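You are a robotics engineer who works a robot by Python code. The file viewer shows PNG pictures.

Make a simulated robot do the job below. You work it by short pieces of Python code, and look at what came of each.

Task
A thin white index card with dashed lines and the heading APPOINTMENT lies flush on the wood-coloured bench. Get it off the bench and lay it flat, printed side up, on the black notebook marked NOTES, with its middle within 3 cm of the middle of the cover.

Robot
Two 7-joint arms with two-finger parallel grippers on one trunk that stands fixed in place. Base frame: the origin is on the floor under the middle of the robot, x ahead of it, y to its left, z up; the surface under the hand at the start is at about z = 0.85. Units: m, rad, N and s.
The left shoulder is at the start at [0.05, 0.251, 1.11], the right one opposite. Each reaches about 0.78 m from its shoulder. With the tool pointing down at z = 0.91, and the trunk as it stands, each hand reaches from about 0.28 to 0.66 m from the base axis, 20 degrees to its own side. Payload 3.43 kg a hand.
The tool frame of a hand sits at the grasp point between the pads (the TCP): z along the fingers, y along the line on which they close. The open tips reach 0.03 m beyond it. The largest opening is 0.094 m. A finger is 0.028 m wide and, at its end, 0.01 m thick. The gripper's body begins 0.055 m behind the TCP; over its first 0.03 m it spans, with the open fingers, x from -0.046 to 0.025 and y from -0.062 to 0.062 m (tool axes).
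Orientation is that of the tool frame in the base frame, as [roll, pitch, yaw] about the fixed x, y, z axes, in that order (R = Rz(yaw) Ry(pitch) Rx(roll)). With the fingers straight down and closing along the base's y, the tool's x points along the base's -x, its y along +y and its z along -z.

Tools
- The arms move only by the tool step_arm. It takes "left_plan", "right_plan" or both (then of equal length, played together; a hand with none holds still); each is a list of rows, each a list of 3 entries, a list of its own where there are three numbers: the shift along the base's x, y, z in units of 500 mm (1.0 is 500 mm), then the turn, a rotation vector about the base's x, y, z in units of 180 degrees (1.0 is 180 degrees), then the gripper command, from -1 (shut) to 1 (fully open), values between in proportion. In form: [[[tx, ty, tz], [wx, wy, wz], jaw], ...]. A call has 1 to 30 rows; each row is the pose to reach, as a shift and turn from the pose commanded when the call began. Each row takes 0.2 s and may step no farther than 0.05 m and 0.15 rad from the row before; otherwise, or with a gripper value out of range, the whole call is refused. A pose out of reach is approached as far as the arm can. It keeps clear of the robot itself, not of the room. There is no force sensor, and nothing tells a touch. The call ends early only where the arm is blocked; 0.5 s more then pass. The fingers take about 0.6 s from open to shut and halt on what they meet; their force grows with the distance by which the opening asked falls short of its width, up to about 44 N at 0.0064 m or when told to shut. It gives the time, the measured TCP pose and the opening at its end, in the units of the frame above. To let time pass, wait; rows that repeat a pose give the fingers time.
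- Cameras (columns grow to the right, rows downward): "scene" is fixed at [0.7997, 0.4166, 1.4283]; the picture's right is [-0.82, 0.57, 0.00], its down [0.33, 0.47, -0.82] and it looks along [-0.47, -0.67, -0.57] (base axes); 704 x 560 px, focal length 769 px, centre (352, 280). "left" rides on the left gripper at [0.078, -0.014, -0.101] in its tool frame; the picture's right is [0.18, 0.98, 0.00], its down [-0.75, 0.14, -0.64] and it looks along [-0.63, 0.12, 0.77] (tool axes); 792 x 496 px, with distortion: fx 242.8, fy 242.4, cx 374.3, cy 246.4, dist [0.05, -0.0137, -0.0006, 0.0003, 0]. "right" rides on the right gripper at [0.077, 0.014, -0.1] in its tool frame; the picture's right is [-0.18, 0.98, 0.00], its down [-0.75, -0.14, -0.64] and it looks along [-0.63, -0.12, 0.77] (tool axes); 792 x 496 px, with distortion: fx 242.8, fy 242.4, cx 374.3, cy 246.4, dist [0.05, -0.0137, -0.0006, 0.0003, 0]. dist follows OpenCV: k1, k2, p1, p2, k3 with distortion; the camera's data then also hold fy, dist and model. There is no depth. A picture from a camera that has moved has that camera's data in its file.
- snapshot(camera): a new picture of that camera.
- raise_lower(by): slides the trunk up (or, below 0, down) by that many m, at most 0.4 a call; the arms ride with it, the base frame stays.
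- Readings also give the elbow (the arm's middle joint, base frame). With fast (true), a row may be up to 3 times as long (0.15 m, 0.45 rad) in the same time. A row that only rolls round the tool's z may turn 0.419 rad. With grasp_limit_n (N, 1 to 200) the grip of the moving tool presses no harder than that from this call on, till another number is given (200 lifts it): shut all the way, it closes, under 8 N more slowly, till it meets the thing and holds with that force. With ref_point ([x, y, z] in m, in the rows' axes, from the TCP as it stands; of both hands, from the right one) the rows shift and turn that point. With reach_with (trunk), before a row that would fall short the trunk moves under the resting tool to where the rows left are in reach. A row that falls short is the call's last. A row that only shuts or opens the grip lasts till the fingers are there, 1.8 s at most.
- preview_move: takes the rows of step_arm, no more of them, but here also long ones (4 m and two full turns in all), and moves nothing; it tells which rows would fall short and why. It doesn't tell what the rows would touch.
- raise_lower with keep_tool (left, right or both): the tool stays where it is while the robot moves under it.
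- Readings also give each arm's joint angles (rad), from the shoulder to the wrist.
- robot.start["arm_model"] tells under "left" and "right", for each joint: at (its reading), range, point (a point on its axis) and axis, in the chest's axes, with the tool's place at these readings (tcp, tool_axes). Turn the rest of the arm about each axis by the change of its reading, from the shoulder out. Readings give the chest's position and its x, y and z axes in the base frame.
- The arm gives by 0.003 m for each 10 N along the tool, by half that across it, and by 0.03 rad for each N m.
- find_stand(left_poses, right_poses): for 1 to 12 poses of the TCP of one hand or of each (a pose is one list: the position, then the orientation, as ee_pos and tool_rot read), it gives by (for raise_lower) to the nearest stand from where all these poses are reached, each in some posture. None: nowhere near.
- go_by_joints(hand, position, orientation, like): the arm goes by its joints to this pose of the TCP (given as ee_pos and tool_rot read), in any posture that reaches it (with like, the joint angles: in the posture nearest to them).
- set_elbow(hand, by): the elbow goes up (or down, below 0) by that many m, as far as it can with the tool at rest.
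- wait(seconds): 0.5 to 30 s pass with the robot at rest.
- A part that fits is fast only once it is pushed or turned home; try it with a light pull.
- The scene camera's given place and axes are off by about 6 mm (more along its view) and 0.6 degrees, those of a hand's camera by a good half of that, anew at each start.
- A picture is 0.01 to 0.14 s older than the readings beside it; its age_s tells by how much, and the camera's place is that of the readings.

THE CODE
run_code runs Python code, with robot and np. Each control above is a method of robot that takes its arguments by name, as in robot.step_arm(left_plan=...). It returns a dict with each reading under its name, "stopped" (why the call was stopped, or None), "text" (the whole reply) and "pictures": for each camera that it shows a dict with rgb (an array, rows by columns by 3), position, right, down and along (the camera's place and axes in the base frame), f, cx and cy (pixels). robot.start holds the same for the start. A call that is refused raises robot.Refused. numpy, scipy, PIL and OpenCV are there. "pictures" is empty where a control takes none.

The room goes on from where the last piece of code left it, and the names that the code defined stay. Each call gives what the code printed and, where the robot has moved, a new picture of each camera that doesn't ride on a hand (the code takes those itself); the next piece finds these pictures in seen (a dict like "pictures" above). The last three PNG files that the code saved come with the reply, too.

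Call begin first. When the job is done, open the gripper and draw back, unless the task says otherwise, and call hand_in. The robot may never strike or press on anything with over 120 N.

Request:
begin()

```text
The code runs in /workdir/runs/start0.
clock: 0.0
left_ee_pos: [0.4001, 0.0609, 1.0926]
left_tool_rot: [-3.141, 0.0, -3.141]
left_opening: 0.0938
left_joint angles: [2.014, 0.335, -1.546, 1.613, 1.998, -1.717, 1.316]
left_elbow: [0.3099, 0.3297, 1.2334]
right_ee_pos: [0.4405, -0.322, 1.0601]
right_tool_rot: [3.141, -0.001, 3.139]
right_opening: 0.0943
right_joint angles: [1.618, 0.955, -1.164, 1.679, -1.489, 2.011, -2.393]
right_elbow: [0.2368, -0.4856, 1.1242]
trunk travel left (down, up): [-0.325, 0.107]
chest position: [-0.0008, -0.0007, 1.1097]
chest axes: [[1.0, 0.0004, 0.0], [-0.0004, 1.0, 0.0], [0.0, 0.0, 1.0]]
at 0 s; pictures: scene
```

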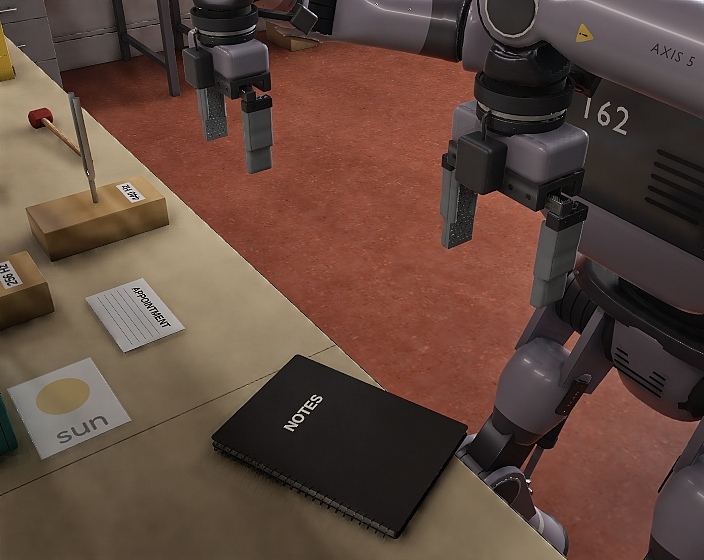

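```python
from PIL import Image
import cv2
print(robot.start.keys())
print(robot.start['arm_model'])
P={}
for c in ['scene','left','right']:
    r=robot.snapshot(camera=c)
    p=r['pictures'][c]; P[c]=p
    print(c,{k:v for k,v in p.items() if k!='rgb'})
    im=Image.fromarray(p['rgb'])
    im=im.resize((im.width*2,im.height*2),Image.LANCZOS)
    im.save(c+'.png')
print(r['text'])
```

```text
dict_keys(['stopped', 'text', 'clock', 'left_ee_pos', 'left_tool_rot', 'left_opening', 'left_joint angles', 'left_elbow', 'right_ee_pos', 'right_tool_rot', 'right_opening', 'right_joint angles', 'right_elbow', 'trunk travel left (down, up)', 'chest position', 'chest axes', 'pictures', 'arm_model'])
{'left': {'at': [2.01341, 0.33441, -1.54636, 1.61286, 1.99927, -1.71653, 1.3158], 'range': [[-1.15192, 2.96706], [-0.40143, 2.56563], [-2.56563, 2.56563], [0.03491, 2.51327], [-2.86234, 2.86234], [-2.00713, 2.00713], [-3.00197, 3.00197]], 'point': [[0.05, 0.1867, 0.0], [0.05, 0.2511, 0.0], [0.1262, 0.2804, 0.0361], [0.3097, 0.3299, 0.1236], [0.3501, 0.2475, 0.1453], [0.399, 0.06, 0.1737], [0.399, 0.06, 0.1187]], 'axis': [[0.0, -1.0, 0.0], [-0.4283, 0.0, 0.9036], [-0.8536, -0.3282, -0.4046], [0.4354, -0.023, -0.9], [-0.2499, 0.9573, -0.1454], [-0.9676, -0.2526, 0.0], [0.0, 0.0001, 1.0]], 'slides': [False, False, False, False, False, False, False], 'tcp': [0.399, 0.06, -0.0163], 'tool_axes': [[-1.0, -0.0003, 0.0], [-0.0003, 1.0, -0.0001], [0.0, -0.0001, -1.0]]}, 'right': {'at': [1.61844, 0.95417, -1.16413, 1.67883, -1.48877, 2.00992, -2.39302], 'range': [[-1.15192, 2.96706], [-0.40143, 2.56563], [-2.56563, 2.56563], [0.03491, 2.51327], [-2.86234, 2.86234], [-2.00713, 2.00713], [-3.00197, 3.00197]], 'point': [[0.05, -0.1867, 0.0], [0.05, -0.2511, 0.0], [0.1016, -0.324, 0.0025], [0.2365, -0.4833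, 0.0168], [0.3107, -0.4416, 0.0575], [0.4405, -0.321, 0.1407], [0.4405, -0.3209, 0.0857]], 'axis': [[0.0, -1.0, 0.0], [0.0476, 0.0, -0.9989], [0.5777, -0.8158, 0.0275], [-0.366, -0.2287, 0.9021], [0.6631, 0.616, 0.4252], [-0.6807, 0.7325, 0.0003], [-0.0001, 0.0002, -1.0]], 'slides': [False, False, False, False, False, False, False], 'tcp': [0.4405, -0.3209, -0.0493], 'tool_axes': [[-1.0, -0.0003, 0.0001], [-0.0003, 1.0, 0.0002], [-0.0001, 0.0002, -1.0]]}}
scene {'position': array([0.7997, 0.4166, 1.4283]), 'right': array([-0.82  ,  0.5724,  0.    ]), 'down': array([ 0.3269,  0.4682, -0.8209]), 'along': array([-0.4699, -0.6731, -0.571 ]), 'f': 769.3, 'cx': 352.0, 'cy': 280.0, 'age_s': 0.053}
left {'position': array([0.3221, 0.0451, 1.1936]), 'right': array([-1.841e-01,  9.829e-01,  6.000e-04]), 'down': array([0.754 , 0.1407, 0.6416]), 'along': array([ 0.6306,  0.1186, -0.767 ]), 'f': 242.8, 'cx': 374.3, 'cy': 246.4, 'fy': 242.4, 'dist': array([ 0.05  , -0.0137, -0.0006,  0.0003,  0.    ]), 'model': 'radial', 'age_s': 0.022}
right {'position': array([ 0.3635, -0.3062,  1.1612]), 'right': array([ 0.183 ,  0.9831, -0.    ]), 'down': array([ 0.7532, -0.1402,  0.6427]), 'along': array([ 0.6318, -0.1177, -0.7661]), 'f': 242.8, 'cx': 374.3, 'cy': 246.4, 'fy': 242.4, 'dist': array([ 0.05  , -0.0137, -0.0006,  0.0003,  0.    ]), 'model': 'radial', 'age_s': 0.046}
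taken
at 0 s; pictures: scene.png, left.png, right.png
```

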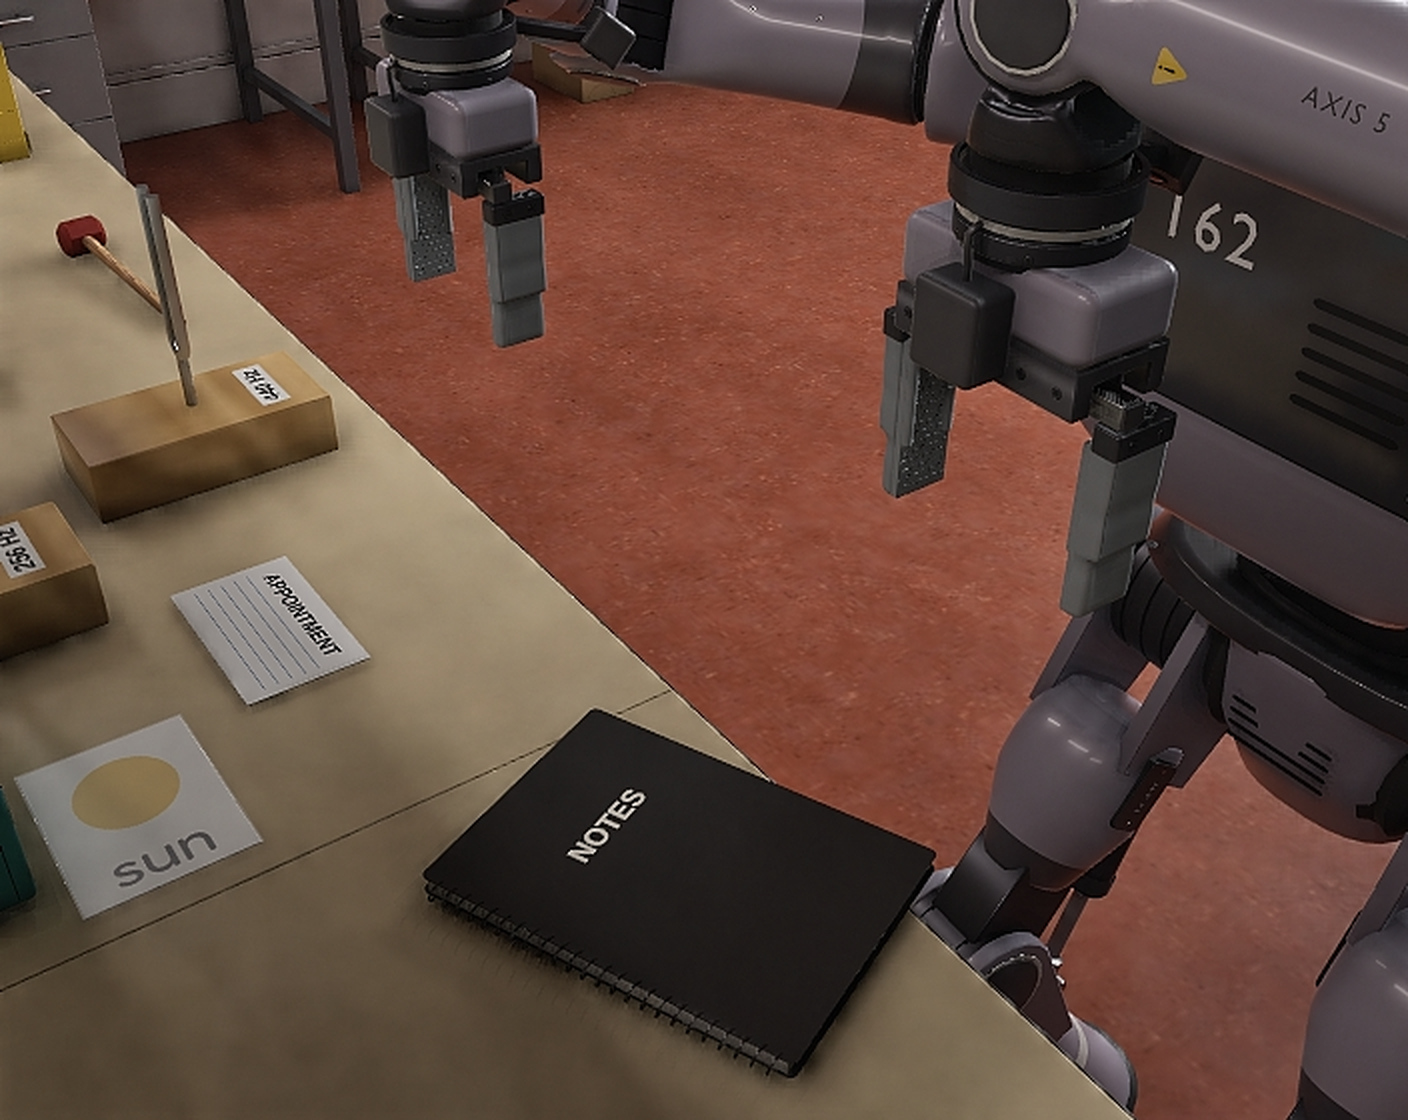

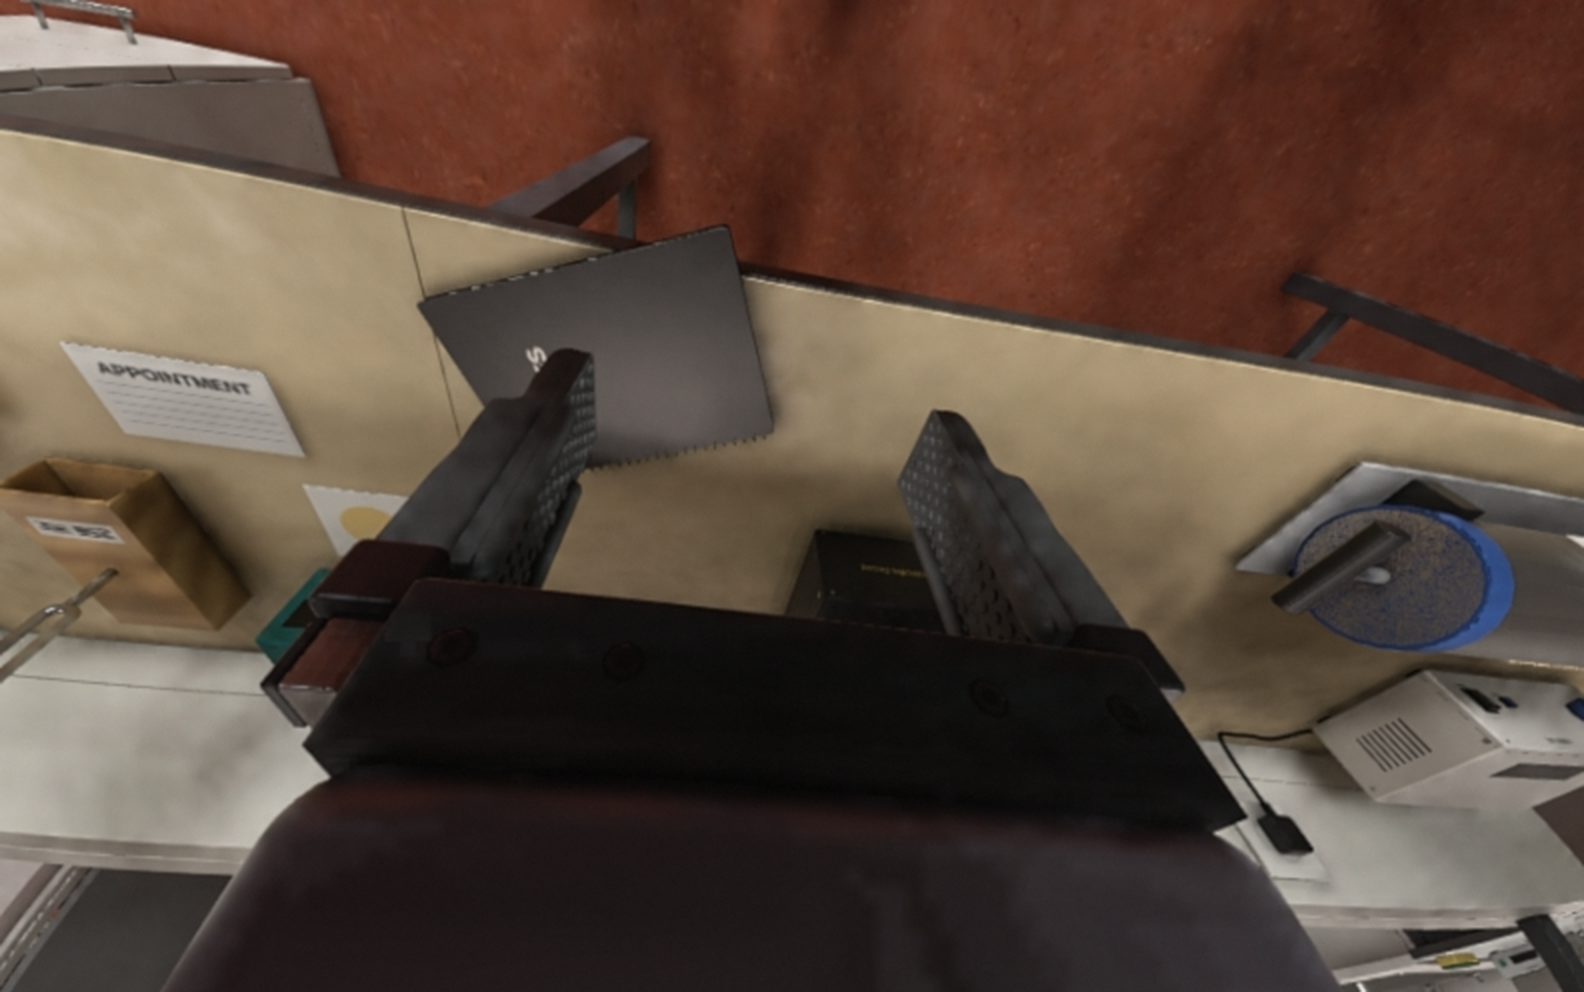

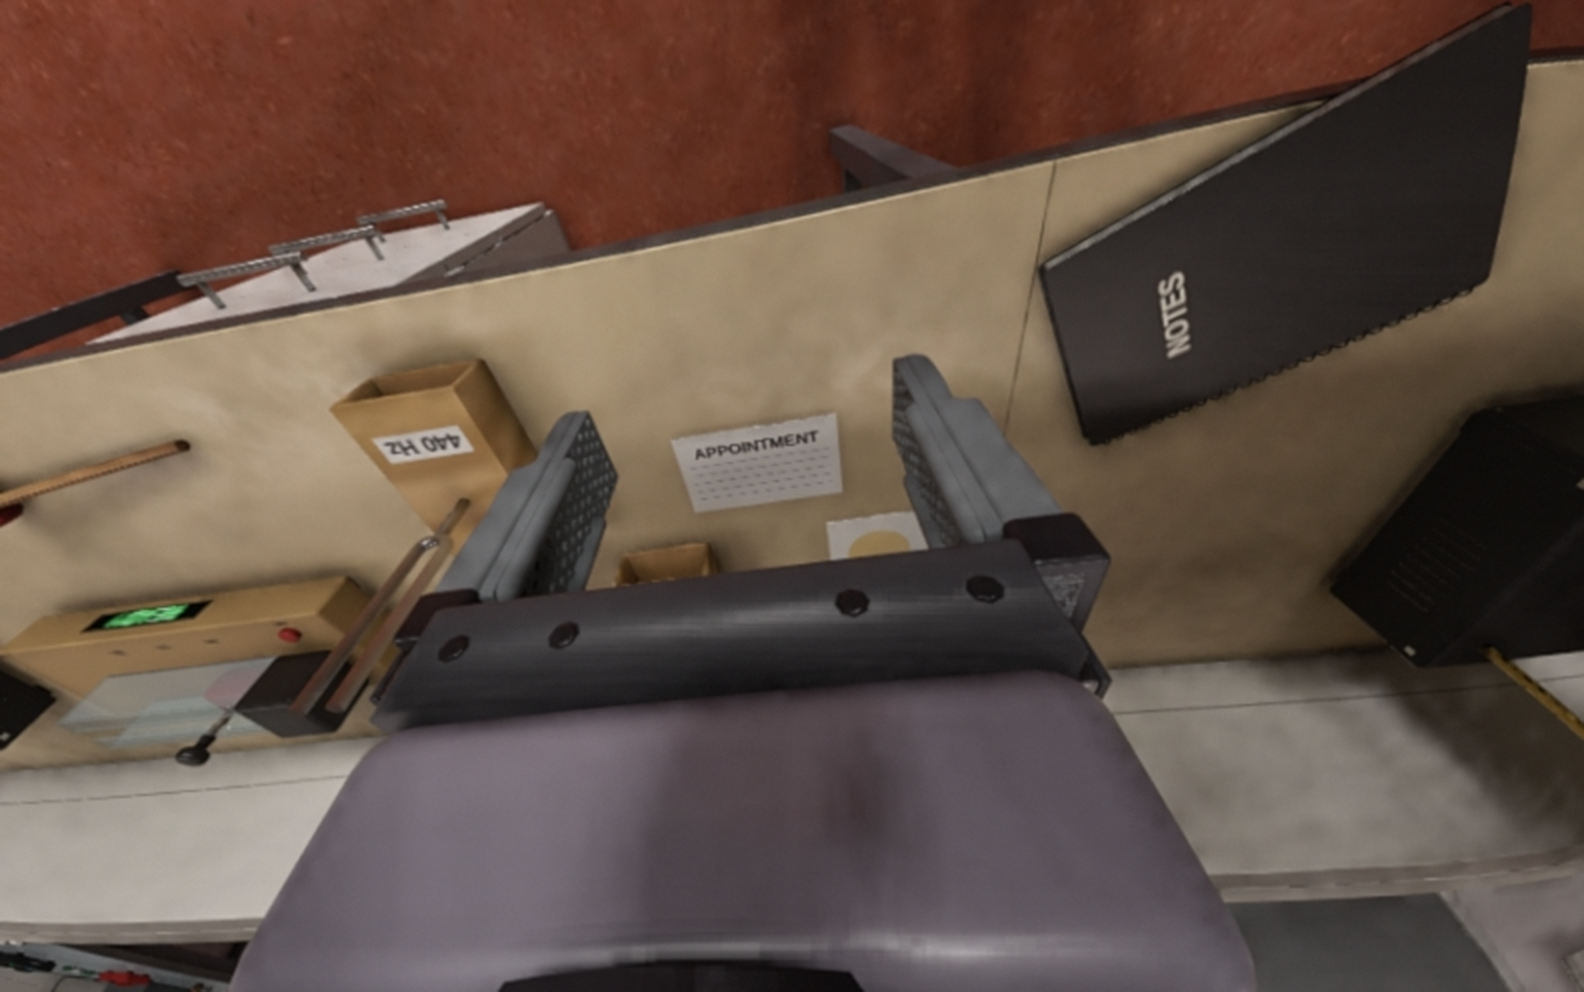

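```python
from scipy.spatial.transform import Rotation as Rot
np.set_printoptions(precision=4,suppress=True,linewidth=150)
def ray(p,u,v):
    fx=p['f']; fy=p.get('fy',fx)
    if 'dist' in p:
        K=np.array([[fx,0,p['cx']],[0,fy,p['cy']],[0,0,1]])
        x,y=cv2.undistortPointsIter(np.array([[[u,v]]],float),K,np.array(p['dist']),None,None,(3,100,1e-9))[0,0]
    else:
        x=(u-p['cx'])/fx;y=(v-p['cy'])/fy
    d=x*np.array(p['right'])+y*np.array(p['down'])+np.array(p['along'])
    return np.array(p['position']),d/np.linalg.norm(d)
def onz(p,u,v,z):
    o,d=ray(p,u,v); return o+d*(z-o[2])/d[2]
def tri(obs):
    A=np.zeros((3,3));b=np.zeros(3);rs=[]
    for p,u,v in obs:
        o,d=ray(p,u,v);M=np.eye(3)-np.outer(d,d);A+=M;b+=M@o;rs.append((o,M))
    X=np.linalg.solve(A,b)
    return X,np.array([np.linalg.norm(M@(X-o)) for o,M in rs])
def proj(p,X):
    X=np.atleast_2d(X)-np.array(p['position'])
    c=np.stack([X@p['right'],X@p['down'],X@p['along']],1)
    K=np.array([[p['f'],0,p['cx']],[0,p.get('fy',p['f']),p['cy']],[0,0,1]])
    return cv2.projectPoints(c,np.zeros(3),np.zeros(3),K,np.array(p.get('dist',np.zeros(5)),float))[0][:,0]
def h(u,v,s=2): return ((u+.5)/s-.5,(v+.5)/s-.5)
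S=[(286,556),(371,658),(251,705),(171,597)]
Rr=[(671,440),(836,413),(843,492),(695,512)]
L=[(61,342),(262,371),(305,457),(126,433)]
for s,r_,l in zip(S,Rr,L):
    print(tri([(P['scene'],*h(*s)),(P['right'],*h(*r_)),(P['left'],*h(*l))]))
    print('   ',onz(P['scene'],*h(*s),.85),onz(P['right'],*h(*r_),.85),onz(P['left'],*h(*l),.85))
print('notebook')
S=[(594,707),(938,853),(797,1072),(422,874)]
Rr=[(1040,266),(1530,3),(1490,280),(1088,442)]
L=[(417,302),(728,224),(774,432),None]
for s,r_,l in zip(S,Rr,L):
    print(tri([(P['scene'],*h(*s)),(P['right'],*h(*r_))]+([(P['left'],*h(*l))] if l else [])))
print('edge')
for s in [(165,215),(400,433),(670,690),(1130,1118)]: print(onz(P['scene'],*h(*s),.85))
for s in [(0,372),(500,277),(1056,162),(1580,60)]: print(onz(P['right'],*h(*s),.85))
for s in [(0,130),(403,207),(900,300),(1580,425)]: print(onz(P['left'],*h(*s),.85))
print(tri([(P['scene'],*h(670,690)),(P['right'],*h(1056,162)),(P['left'],*h(403,207))]))
print('boxes')
for s in [(340,447),(106,522),(108,622),(180,715),(263,841),(85,918),(15,777)]: print(onz(P['scene'],*h(*s),.85))
print(tri([(P['scene'],*h(145,190)),(P['right'],*h(315,710))]))
```

```text
(array([ 0.553 , -0.4011,  0.86  ]), array([0.007 , 0.0022, 0.0054]))
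    [ 0.5477 -0.4277  0.85  ] [ 0.5568 -0.403   0.85  ] [ 0.5572 -0.4053  0.85  ]
(array([ 0.5522, -0.2777,  0.8578]), array([0.0054, 0.0008, 0.0053]))
    [ 0.5477 -0.2958  0.85  ] [ 0.5562 -0.2774  0.85  ] [ 0.5549 -0.2777  0.85  ]
(array([ 0.6276, -0.2764,  0.8588]), array([0.0051, 0.002 , 0.0055]))
    [ 0.6235 -0.2953  0.85  ] [ 0.6331 -0.2769  0.85  ] [ 0.6343 -0.2775  0.85  ]
(array([ 0.6288, -0.4022,  0.8585]), array([0.0066, 0.0029, 0.0049]))
    [ 0.6256 -0.4261  0.85  ] [ 0.6324 -0.4038  0.85  ] [ 0.6348 -0.4057  0.85  ]
notebook
(array([ 0.4738, -0.1564,  0.8639]), array([0.0066, 0.0033, 0.008 ]))
(array([0.3928, 0.0374, 0.864 ]), array([0.0064, 0.0087, 0.0086]))
(array([0.5285, 0.0974, 0.8633]), array([0.0045, 0.0063, 0.0067]))
(array([ 0.6062, -0.104 ,  0.8647]), array([0.0008, 0.0008]))
edge
[ 0.4172 -1.0475  0.85  ]
[ 0.4149 -0.5322  0.85  ]
[ 0.4166 -0.1675  0.85  ]
[0.4147 0.1868 0.85  ]
[ 0.4248 -0.8272  0.85  ]
[ 0.426 -0.47   0.85 ]
[ 0.4277 -0.1556  0.85  ]
[0.4267 0.0868 0.85  ]
[ 0.4225 -0.3595  0.85  ]
[ 0.421  -0.1491  0.85  ]
[0.4155 0.1681 0.85  ]
[0.4128 0.74   0.85  ]
(array([ 0.4234, -0.1551,  0.8541]), array([0.0059, 0.0042, 0.0077]))
boxes
[ 0.4601 -0.5387  0.85  ]
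[ 0.6325 -0.5368  0.85  ]
[ 0.6666 -0.4227  0.85  ]
[ 0.6603 -0.3102  0.85  ]
[ 0.6593 -0.1868  0.85  ]
[ 0.7513 -0.1868  0.85  ]
[ 0.7522 -0.311   0.85  ]
(array([ 0.5537, -0.5533,  1.0542]), array([0.0092, 0.0092]))
at 0 s; pictures: none, as the robot has not moved
```

```python
def RM(rpy): return Rot.from_euler('xyz',rpy).as_matrix()
def RPY(R): return Rot.from_matrix(R).as_euler('xyz')
def Rz(d): return Rot.from_euler('z',d,degrees=True).as_matrix()
def Ry(d): return Rot.from_euler('y',d,degrees=True).as_matrix()
def Rx(d): return Rot.from_euler('x',d,degrees=True).as_matrix()
DOWN=np.diag([-1.,1,-1])
last=robot.start
CMD={s:[np.array(last[s+'_ee_pos']),RM(last[s+'_tool_rot']),1.0] for s in ['left','right']}
def rows_for(hand,wps,step=0.03,astep=0.1,hold=0):
    p0,R0,j0=CMD[hand]; rows=[]; p,R,j=p0,R0,j0
    for (p1,R1,j1) in wps:
        p1=p if p1 is None else np.array(p1,float); R1=R if R1 is None else R1; j1=j if j1 is None else j1
        rv=Rot.from_matrix(R1@R.T).as_rotvec()
        n=max(1,int(np.ceil(np.linalg.norm(p1-p)/step-1e-9)),int(np.ceil(np.linalg.norm(rv)/astep-1e-9)))
        for i in range(1,n+1):
            t=i/n; pi=p+(p1-p)*t; Ri=Rot.from_rotvec(rv*t).as_matrix()@R
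            rows.append([((pi-p0)/0.5).tolist(),(Rot.from_matrix(Ri@R0.T).as_rotvec()/np.pi).tolist(),float(j1)])
        p,R,j=p1,R1,j1
    rows+= [rows[-1]]*hold
    return rows,[p,R,j]
def rep(hand,r):
    p=np.array(r[hand+'_ee_pos']);R=RM(r[hand+'_tool_rot'])
    print(hand,'pos',p,'err mm',(p-CMD[hand][0])*1e3,'rot err',Rot.from_matrix(R@CMD[hand][1].T).as_rotvec(),'open',r[hand+'_opening'],'stop',r['stopped'])
def mv(hand,p=None,R=None,j=None,step=0.03,astep=0.1,hold=0,wps=None,quiet=False,**kw):
    global last
    rows,end=rows_for(hand,wps or [(p,R,j)],step,astep,hold)
    r=robot.step_arm(**{hand+'_plan':rows},**kw); last=r
    CMD[hand]=end
    if not quiet: rep(hand,r)
    if r['stopped']: print(r['text'])
    return r
def prev(hand,wps,step=0.05,astep=0.15):
    rows,end=rows_for(hand,wps,step,astep)
    r=robot.preview_move(**{hand+'_plan':rows}); print(r['text']); return r
def snap(c,name=None,s=2,crop=None):
    p=robot.snapshot(camera=c)['pictures'][c]
    im=Image.fromarray(p['rgb'])
    if crop: im=im.crop(crop)
    im.resize((int(im.width*s),int(im.height*s)),Image.LANCZOS).save((name or c)+'.png')
    return p
def pose(p,R): return list(map(float,p))+list(map(float,RPY(R)))
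prev('right',[([0.59,-0.34,0.95],DOWN,0),([0.59,-0.34,0.878],DOWN,0),([0.52,-0.34,0.878],DOWN,0),([0.50,-0.34,0.878],Rz(-90)@DOWN,0),([0.46,-0.34,0.878],Rz(-90)@DOWN,0)])
HA=np.array([[0,1,0],[0,0,1],[1,0,0]],float).T  # x=+Y,y=+Z,z=+X
HB=np.array([[0,-1,0],[0,0,-1],[1,0,0]],float).T
for nm,H in [('A',HA),('B',HB)]:
    print(nm,np.linalg.det(H))
    ps=[pose([0.33,-0.33,0.85],H),pose([0.385,-0.33,0.85],H),pose([0.385,-0.33,0.92],H),pose([0.40,-0.075,0.865],Rz(22)@H),pose([0.35,-0.095,0.865],Rz(22)@H)]
    print(robot.find_stand(right_poses=ps)['text'])
```

```text
every row is in reach
A 1.0
by: 0.1
B 1.0
by: 0.0
at 0 s; pictures: scene
```

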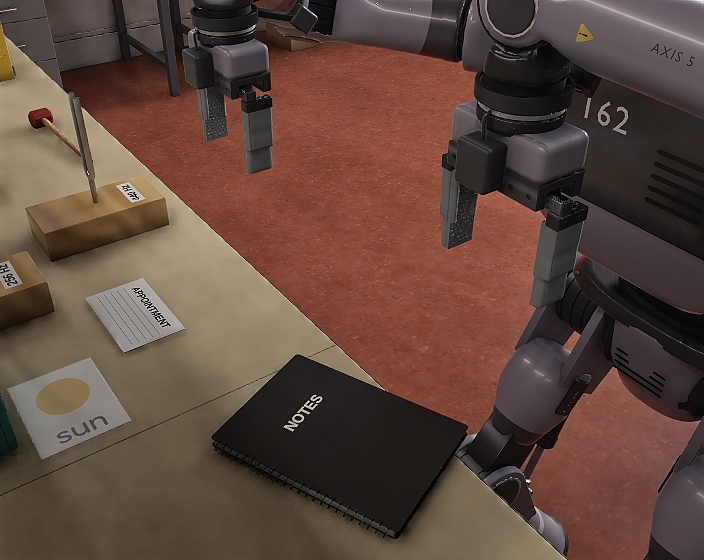

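```python
V=[]
mv('right',[0.46,-0.32,0.98],DOWN,-0.1); V.append(snap('right','r1'))
mv('right',[0.53,-0.34,0.94],DOWN); V.append(snap('right','r2'))
mv('right',[0.59,-0.34,0.91],DOWN); V.append(snap('right','r3'))
print(last['text'])
```

```text
right pos [ 0.463  -0.3188  0.9814] err mm [3.  1.2 1.4] rot err [-0.0016  0.003  -0.0016] open 0.0419 stop None
right pos [ 0.5313 -0.3394  0.9401] err mm [1.3 0.6 0.1] rot err [-0.0016  0.005  -0.0016] open 0.0419 stop None
right pos [ 0.5906 -0.3401  0.9117] err mm [ 0.6 -0.1  1.7] rot err [0.0006 0.005  0.0006] open 0.0419 stop None
clock: 3.3
left_ee_pos: [0.3999, 0.0609, 1.0927]
left_tool_rot: [-3.141, 0.0, -3.141]
left_opening: 0.0938
left_joint angles: [2.019, 0.333, -1.543, 1.607, 2.004, -1.723, 1.314]
left_elbow: [0.3094, 0.3294, 1.2316]
right_ee_pos: [0.5906, -0.3401, 0.9117]
right_tool_rot: [3.141, -0.005, -3.141]
right_opening: 0.0419
right_joint angles: [1.501, 0.583, -1.433, 0.864, -1.679, 1.616, -2.868]
right_elbow: [0.3094, -0.3958, 1.0922]
right joints allow a turn about the tool's z of: [5.934, 0.0]
trunk travel left (down, up): [-0.325, 0.107]
chest position: [-0.0004, -0.0001, 1.1064]
chest axes: [[1.0, 0.0, 0.0002], [0.0, 1.0, 0.0001], [-0.0002, -0.0001, 1.0]]
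at 3 s; pictures: scene, r1.png, r2.png, r3.png
```

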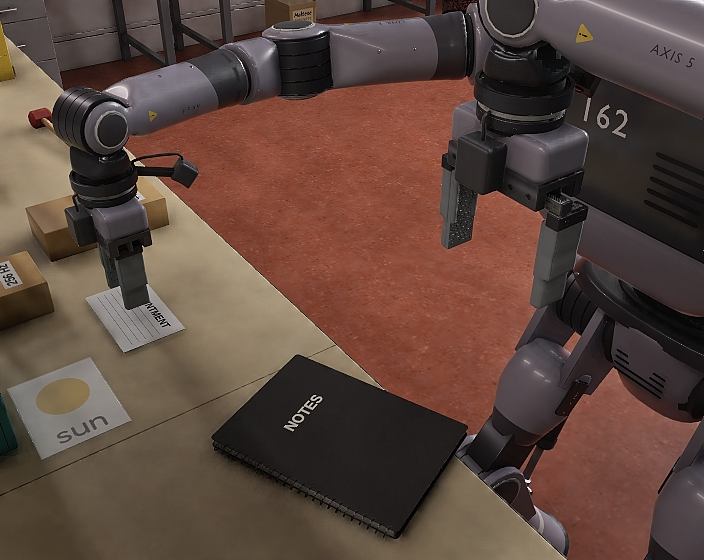

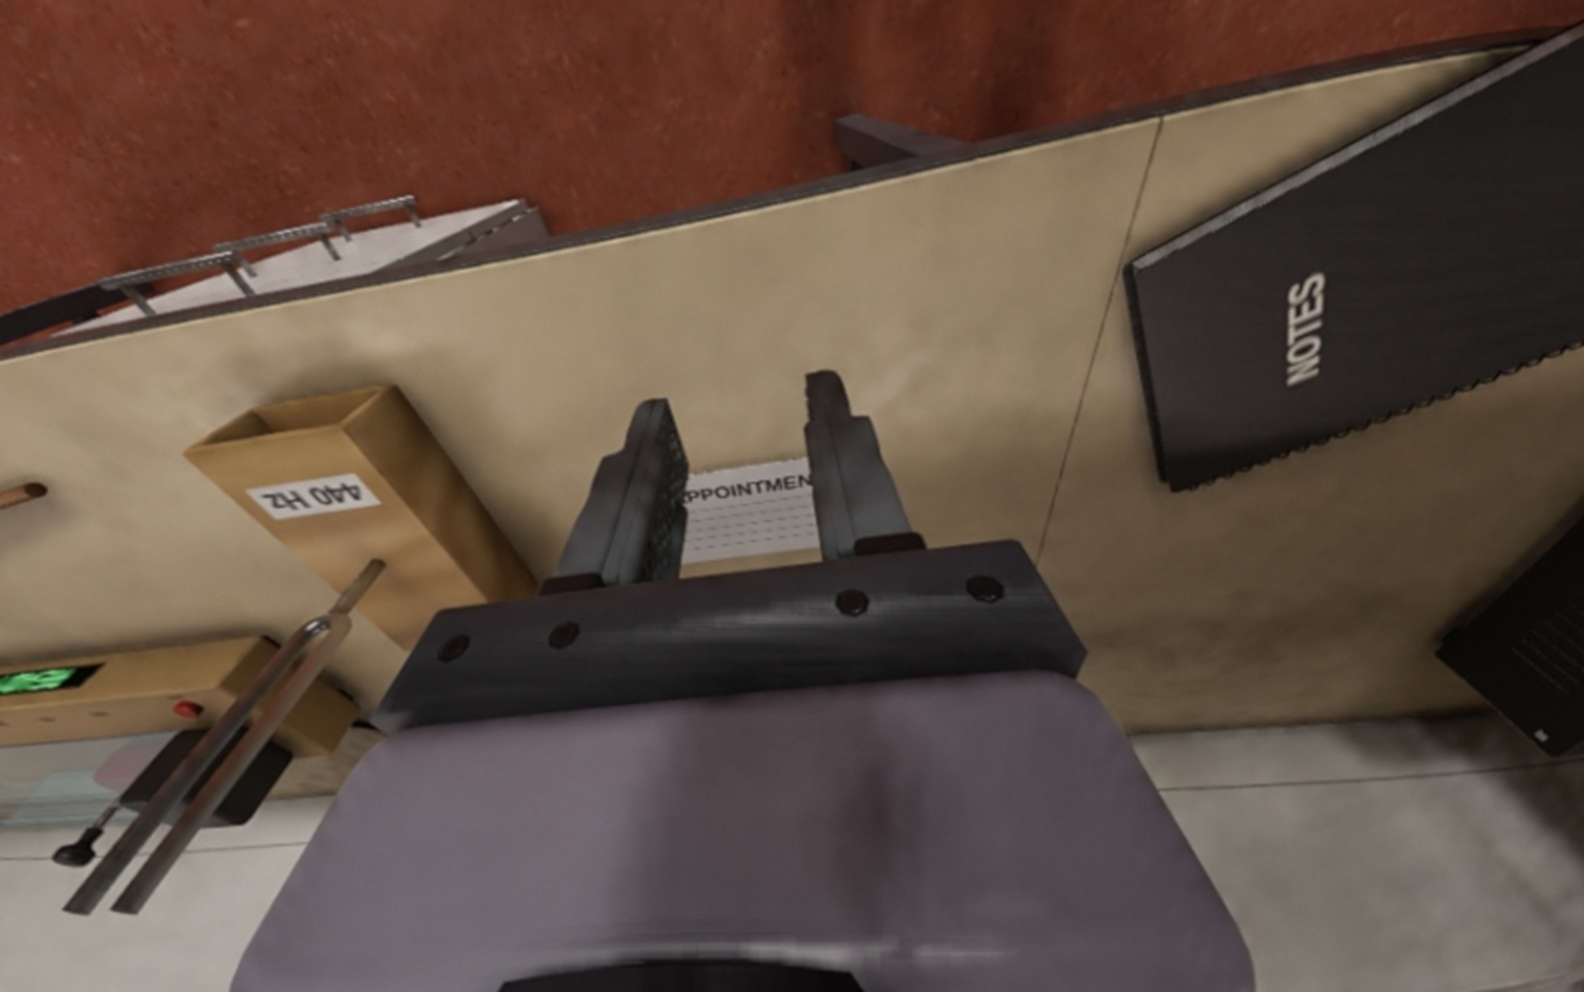

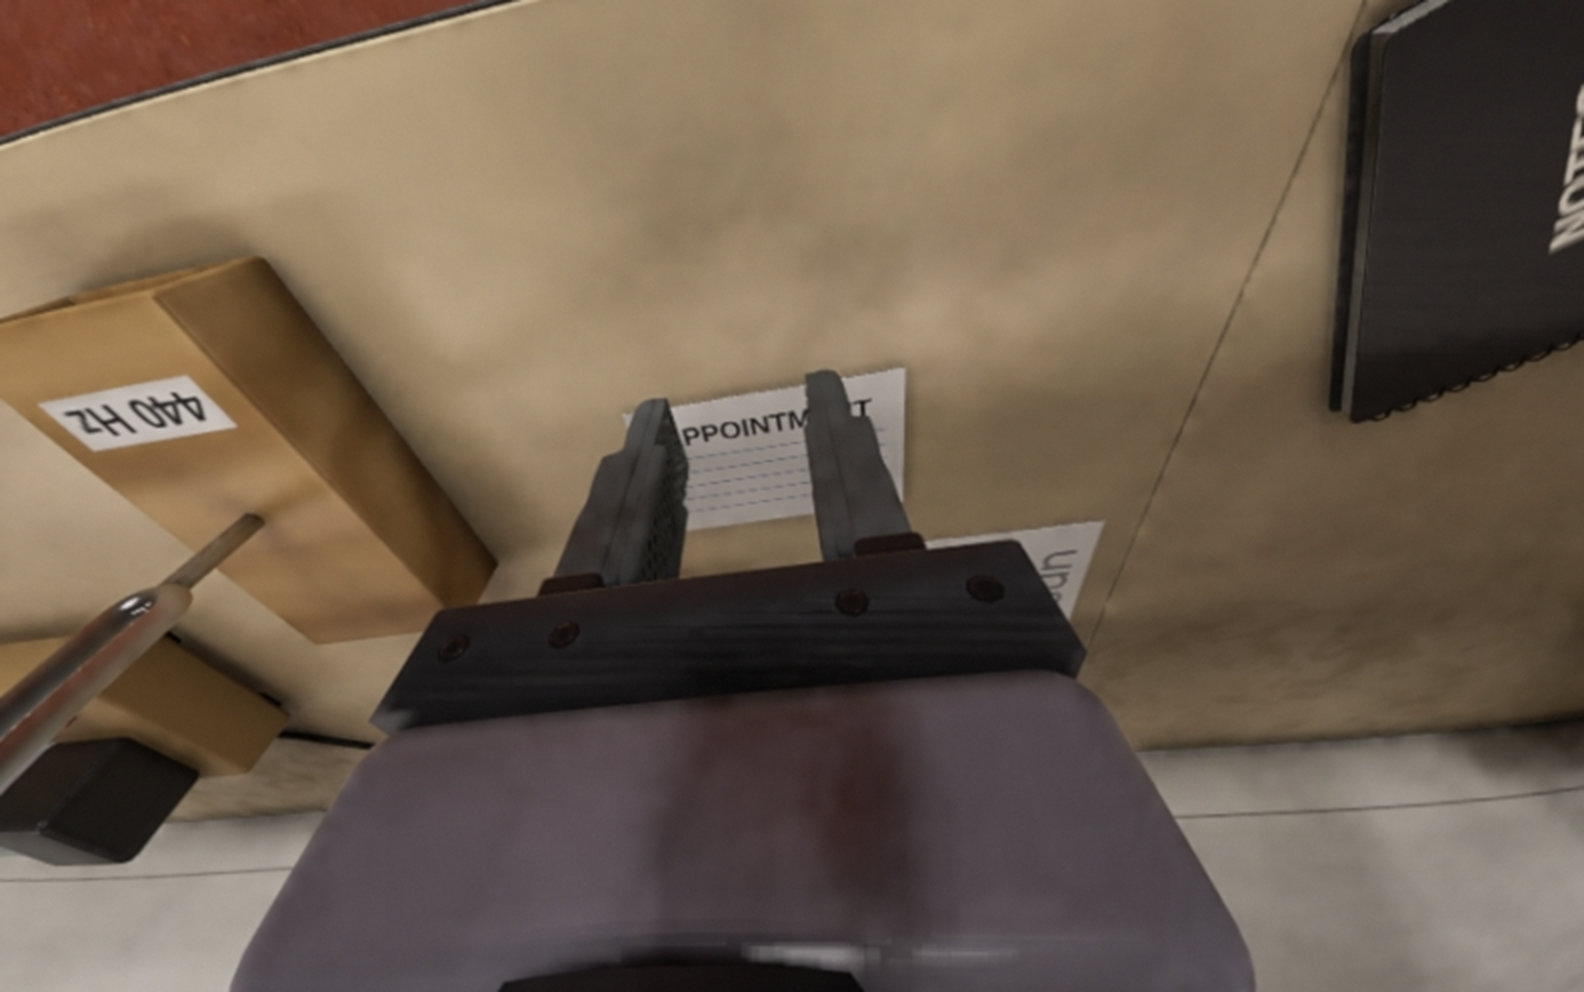

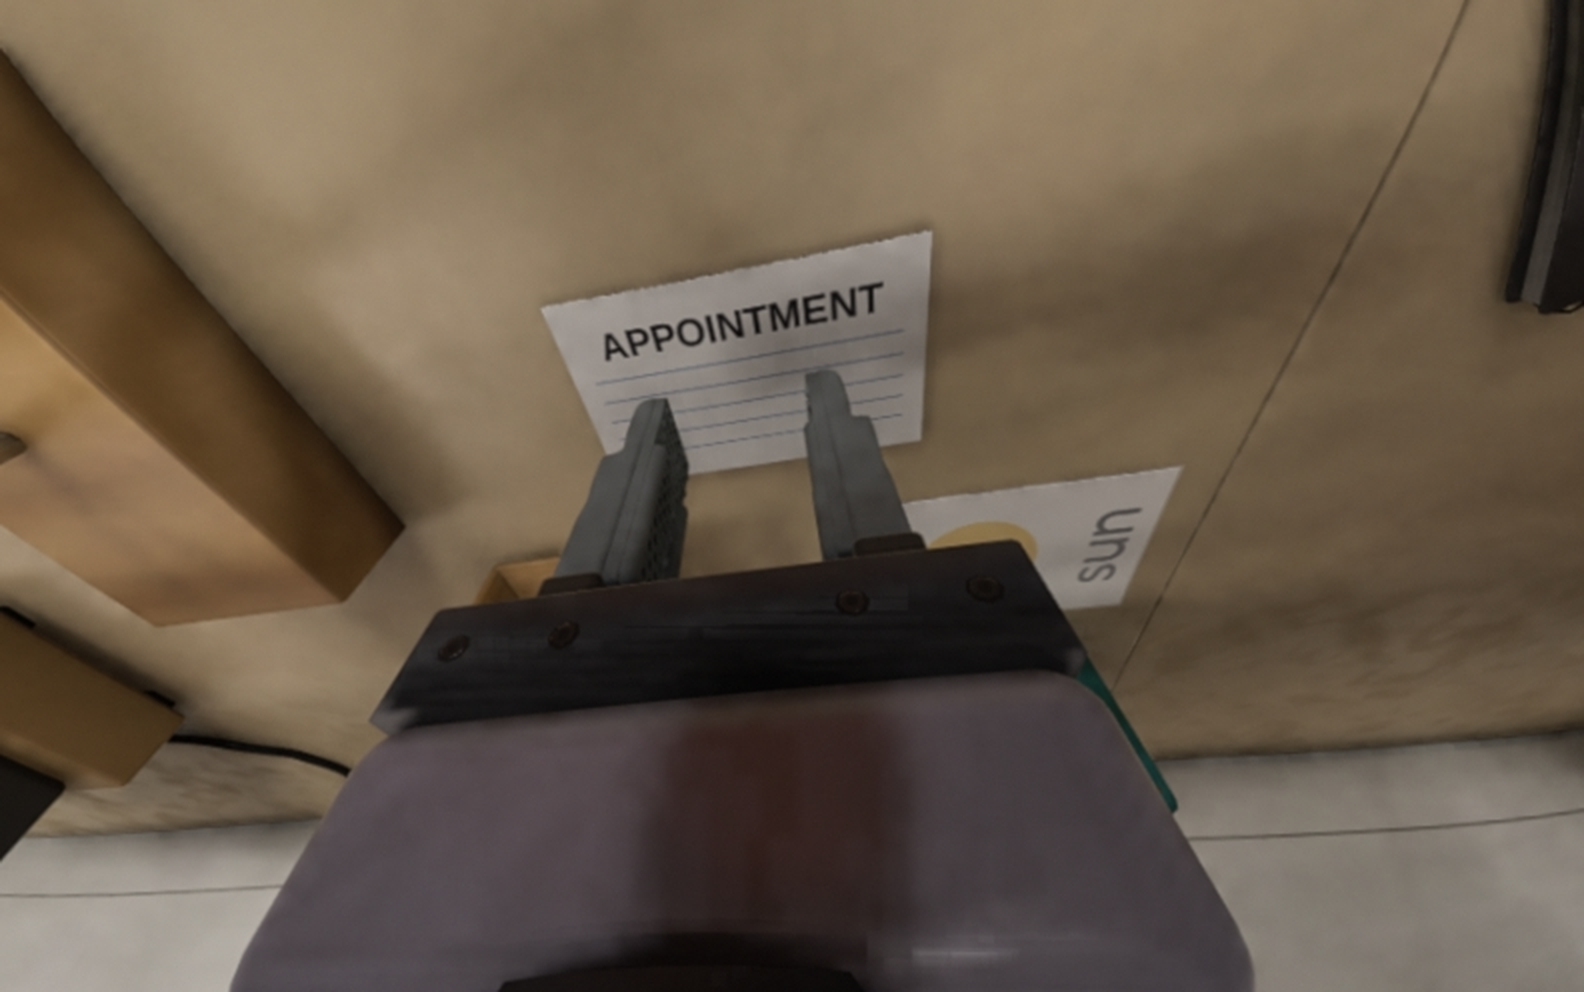

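```python
print(tri([(P['right'],*h(836,413)),(V[1],*h(905,368)),(V[2],*h(932,231))]))
print(tri([(P['right'],*h(671,440)),(V[1],*h(623,414)),(V[2],*h(541,308))]))
print(tri([(P['right'],*h(843,492)),(V[2],*h(920,440))]))
print(tri([(V[1],*h(1105,520)),(V[2],*h(1184,465))]))
print(tri([(P['right'],*h(1056,162)),(V[0],*h(1162,117))]))
for z in [.848,.85,.852]:
    print(z,[onz(V[2],*h(*q),z)[:2] for q in [(541,308),(932,231),(920,440)]])
for s in [(0,360),(600,246),(1162,117),(1490,49)]: print(onz(V[0],*h(*s),.85))
for s in [(0,146),(250,72),(510,3)]: print(onz(V[1],*h(*s),.85))
# finger tips in picture
Rt=RM(last['right_tool_rot']);pt=np.array(last['right_ee_pos'])
for q in [(0.014,0.021,0.03),(0.014,-0.021,0.03),(-0.014,-0.021,0.03),(0.014,0.031,0.03)]:
    print(q,(proj(V[2],pt+Rt@q)+.5)*2-.5)
```

```text
(array([ 0.556 , -0.278 ,  0.8502]), array([0.0006, 0.0004, 0.0005]))
(array([ 0.5551, -0.4017,  0.8517]), array([0.0009, 0.0003, 0.001 ]))
(array([ 0.6314, -0.2776,  0.85  ]), array([0.0014, 0.0014]))
(array([ 0.6611, -0.1767,  0.8517]), array([0.0007, 0.0007]))
(array([ 0.4279, -0.1534,  0.8448]), array([0.0009, 0.0009]))
0.848 [array([ 0.5557, -0.4025]), array([ 0.5561, -0.2777]), array([ 0.6313, -0.278 ])]
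0.85 [array([ 0.5551, -0.4015]), array([ 0.5556, -0.2783]), array([ 0.6298, -0.2786])]
0.852 [array([ 0.5546, -0.4006]), array([ 0.5551, -0.2789]), array([ 0.6284, -0.2791])]
[ 0.4255 -0.6883  0.85  ]
[ 0.4273 -0.3779  0.85  ]
[ 0.4262 -0.157   0.85  ]
[ 0.4256 -0.0503  0.85  ]
[ 0.4285 -0.5624  0.85  ]
[ 0.4284 -0.4692  0.85  ]
[ 0.4283 -0.3877  0.85  ]
(0.014, 0.021, 0.03) [[810.5382 369.3326]]
(0.014, -0.021, 0.03) [[668.5251 393.7961]]
(-0.014, -0.021, 0.03) [[693.0531 468.3303]]
(0.014, 0.031, 0.03) [[846.02   363.0683]]
at 3 s; pictures: none, as the robot has not moved
```

```python
mv('right',[0.591,-0.34,0.89],DOWN,step=0.01,hold=1)
for z in [0.886,0.884,0.882,0.881,0.880,0.879,0.878]:
    print(z,end=' ');r=mv('right',[0.591,-0.34,z],DOWN,hold=1)
    if r['right_ee_pos'][2]-z>0.003: break
p=snap('right','r1')
```

```text
right pos [ 0.5904 -0.3392  0.8894] err mm [-0.6  0.8 -0.6] rot err [-0.0016  0.002  -0.0016] open 0.0419 stop None
0.886 right pos [ 0.59   -0.3389  0.8863] err mm [-1.   1.1  0.3] rot err [-0.0016  0.002  -0.0016] open 0.0419 stop None
0.884 right pos [ 0.591  -0.3393  0.8839] err mm [ 0.   0.7 -0.1] rot err [-0.0016  0.002  -0.0016] open 0.0419 stop None
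0.882 right pos [ 0.5903 -0.3385  0.8828] err mm [-0.7  1.5  0.8] rot err [-0.0016  0.002  -0.0016] open 0.0419 stop None
0.881 right pos [ 0.5913 -0.3396  0.8825] err mm [0.3 0.4 1.5] rot err [-0.0016  0.002  -0.0036] open 0.0419 stop None
0.88 right pos [ 0.5897 -0.3382  0.8816] err mm [-1.3  1.8  1.6] rot err [-0.0036  0.002  -0.0016] open 0.0423 stop None
0.879 right pos [ 0.5896 -0.3382  0.8813] err mm [-1.4  1.8  2.3] rot err [-0.0036  0.002  -0.0016] open 0.0423 stop None
0.878 right pos [ 0.5897 -0.3382  0.8811] err mm [-1.3  1.8  3.1] rot err [-0.0056  0.002  -0.0006] open 0.0419 stop None
at 8 s; pictures: scene, r1.png
```

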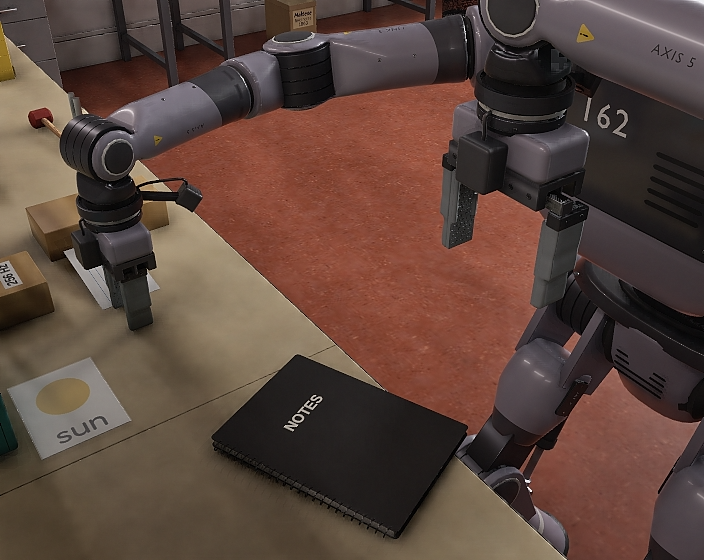

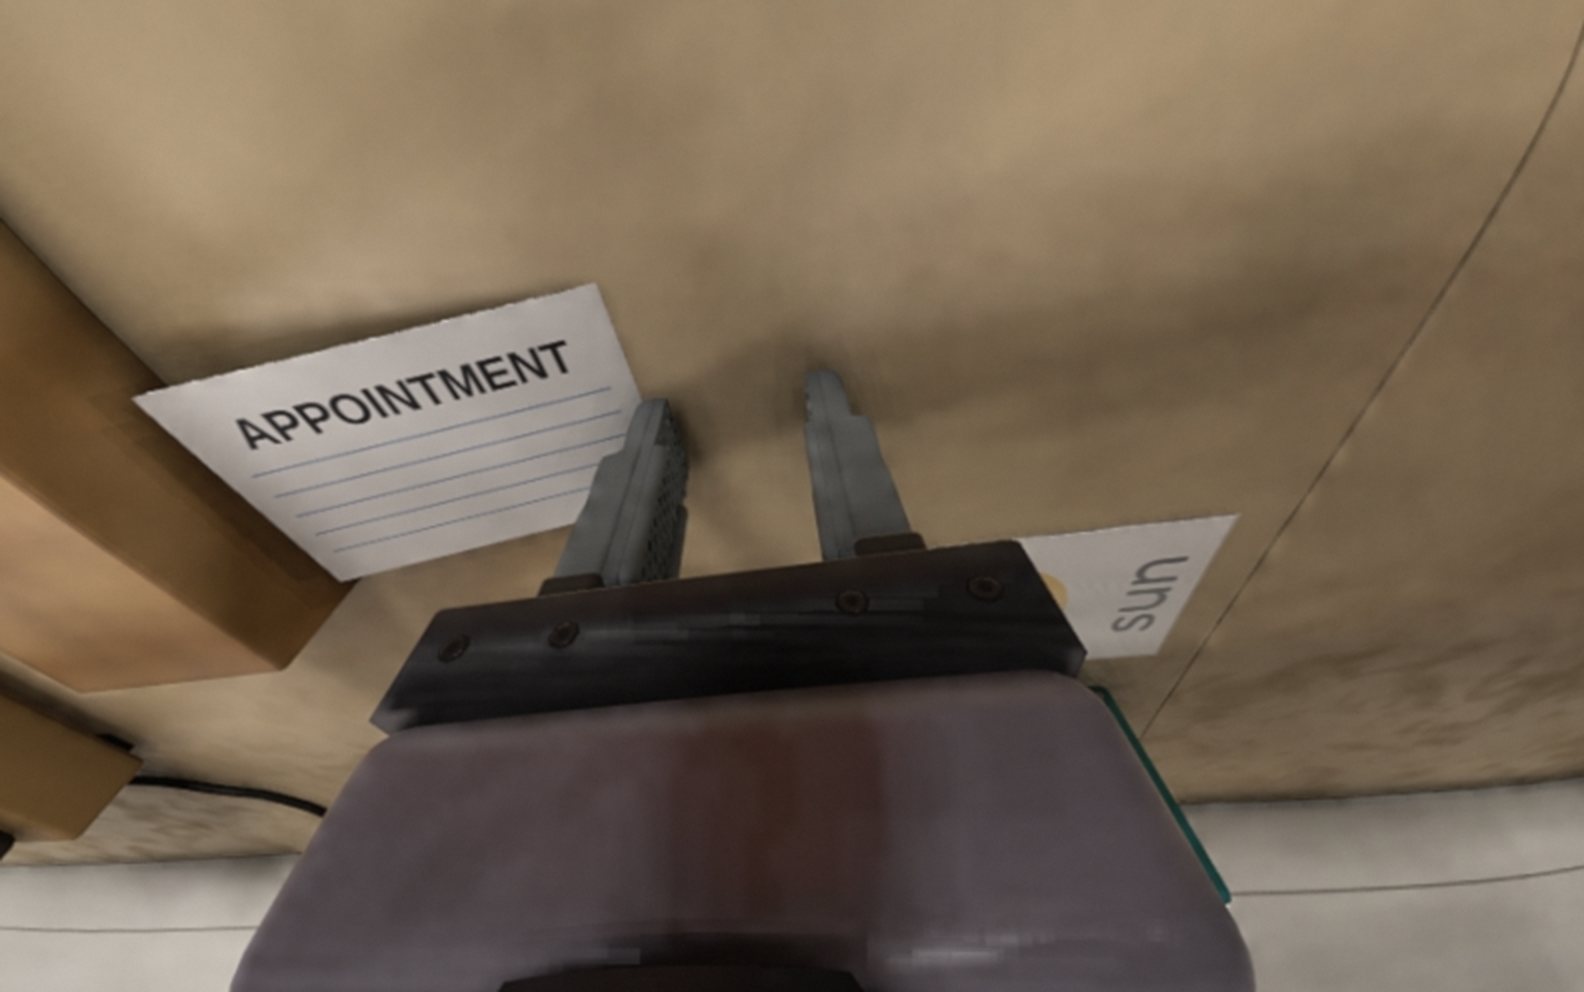

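```python
pr=snap('right','r1',s=3,crop=(0,80,480,360))
ps=snap('scene','s1',s=5,crop=(0,170,240,370))
pl=snap('left','l1',s=5,crop=(0,100,240,300))
for q in [(133,399),(596,283),(341,582)]: print(onz(pr,*h(*q),.851))
print(onz(pr,*h(357,582),.851),onz(V[2],*h(405,527),.851))
print(onz(pr,*h(0,218),.851),onz(V[2],*h(0,48),.851))
```

```text
[ 0.553  -0.5153  0.851 ]
[ 0.5449 -0.37    0.851 ]
[ 0.6371 -0.5151  0.851 ]
[ 0.6382 -0.509   0.851 ] [ 0.6346 -0.5036  0.851 ]
[ 0.5071 -0.501   0.851 ] [ 0.4738 -0.501   0.851 ]
at 8 s; pictures: r1.png, s1.png, l1.png
```

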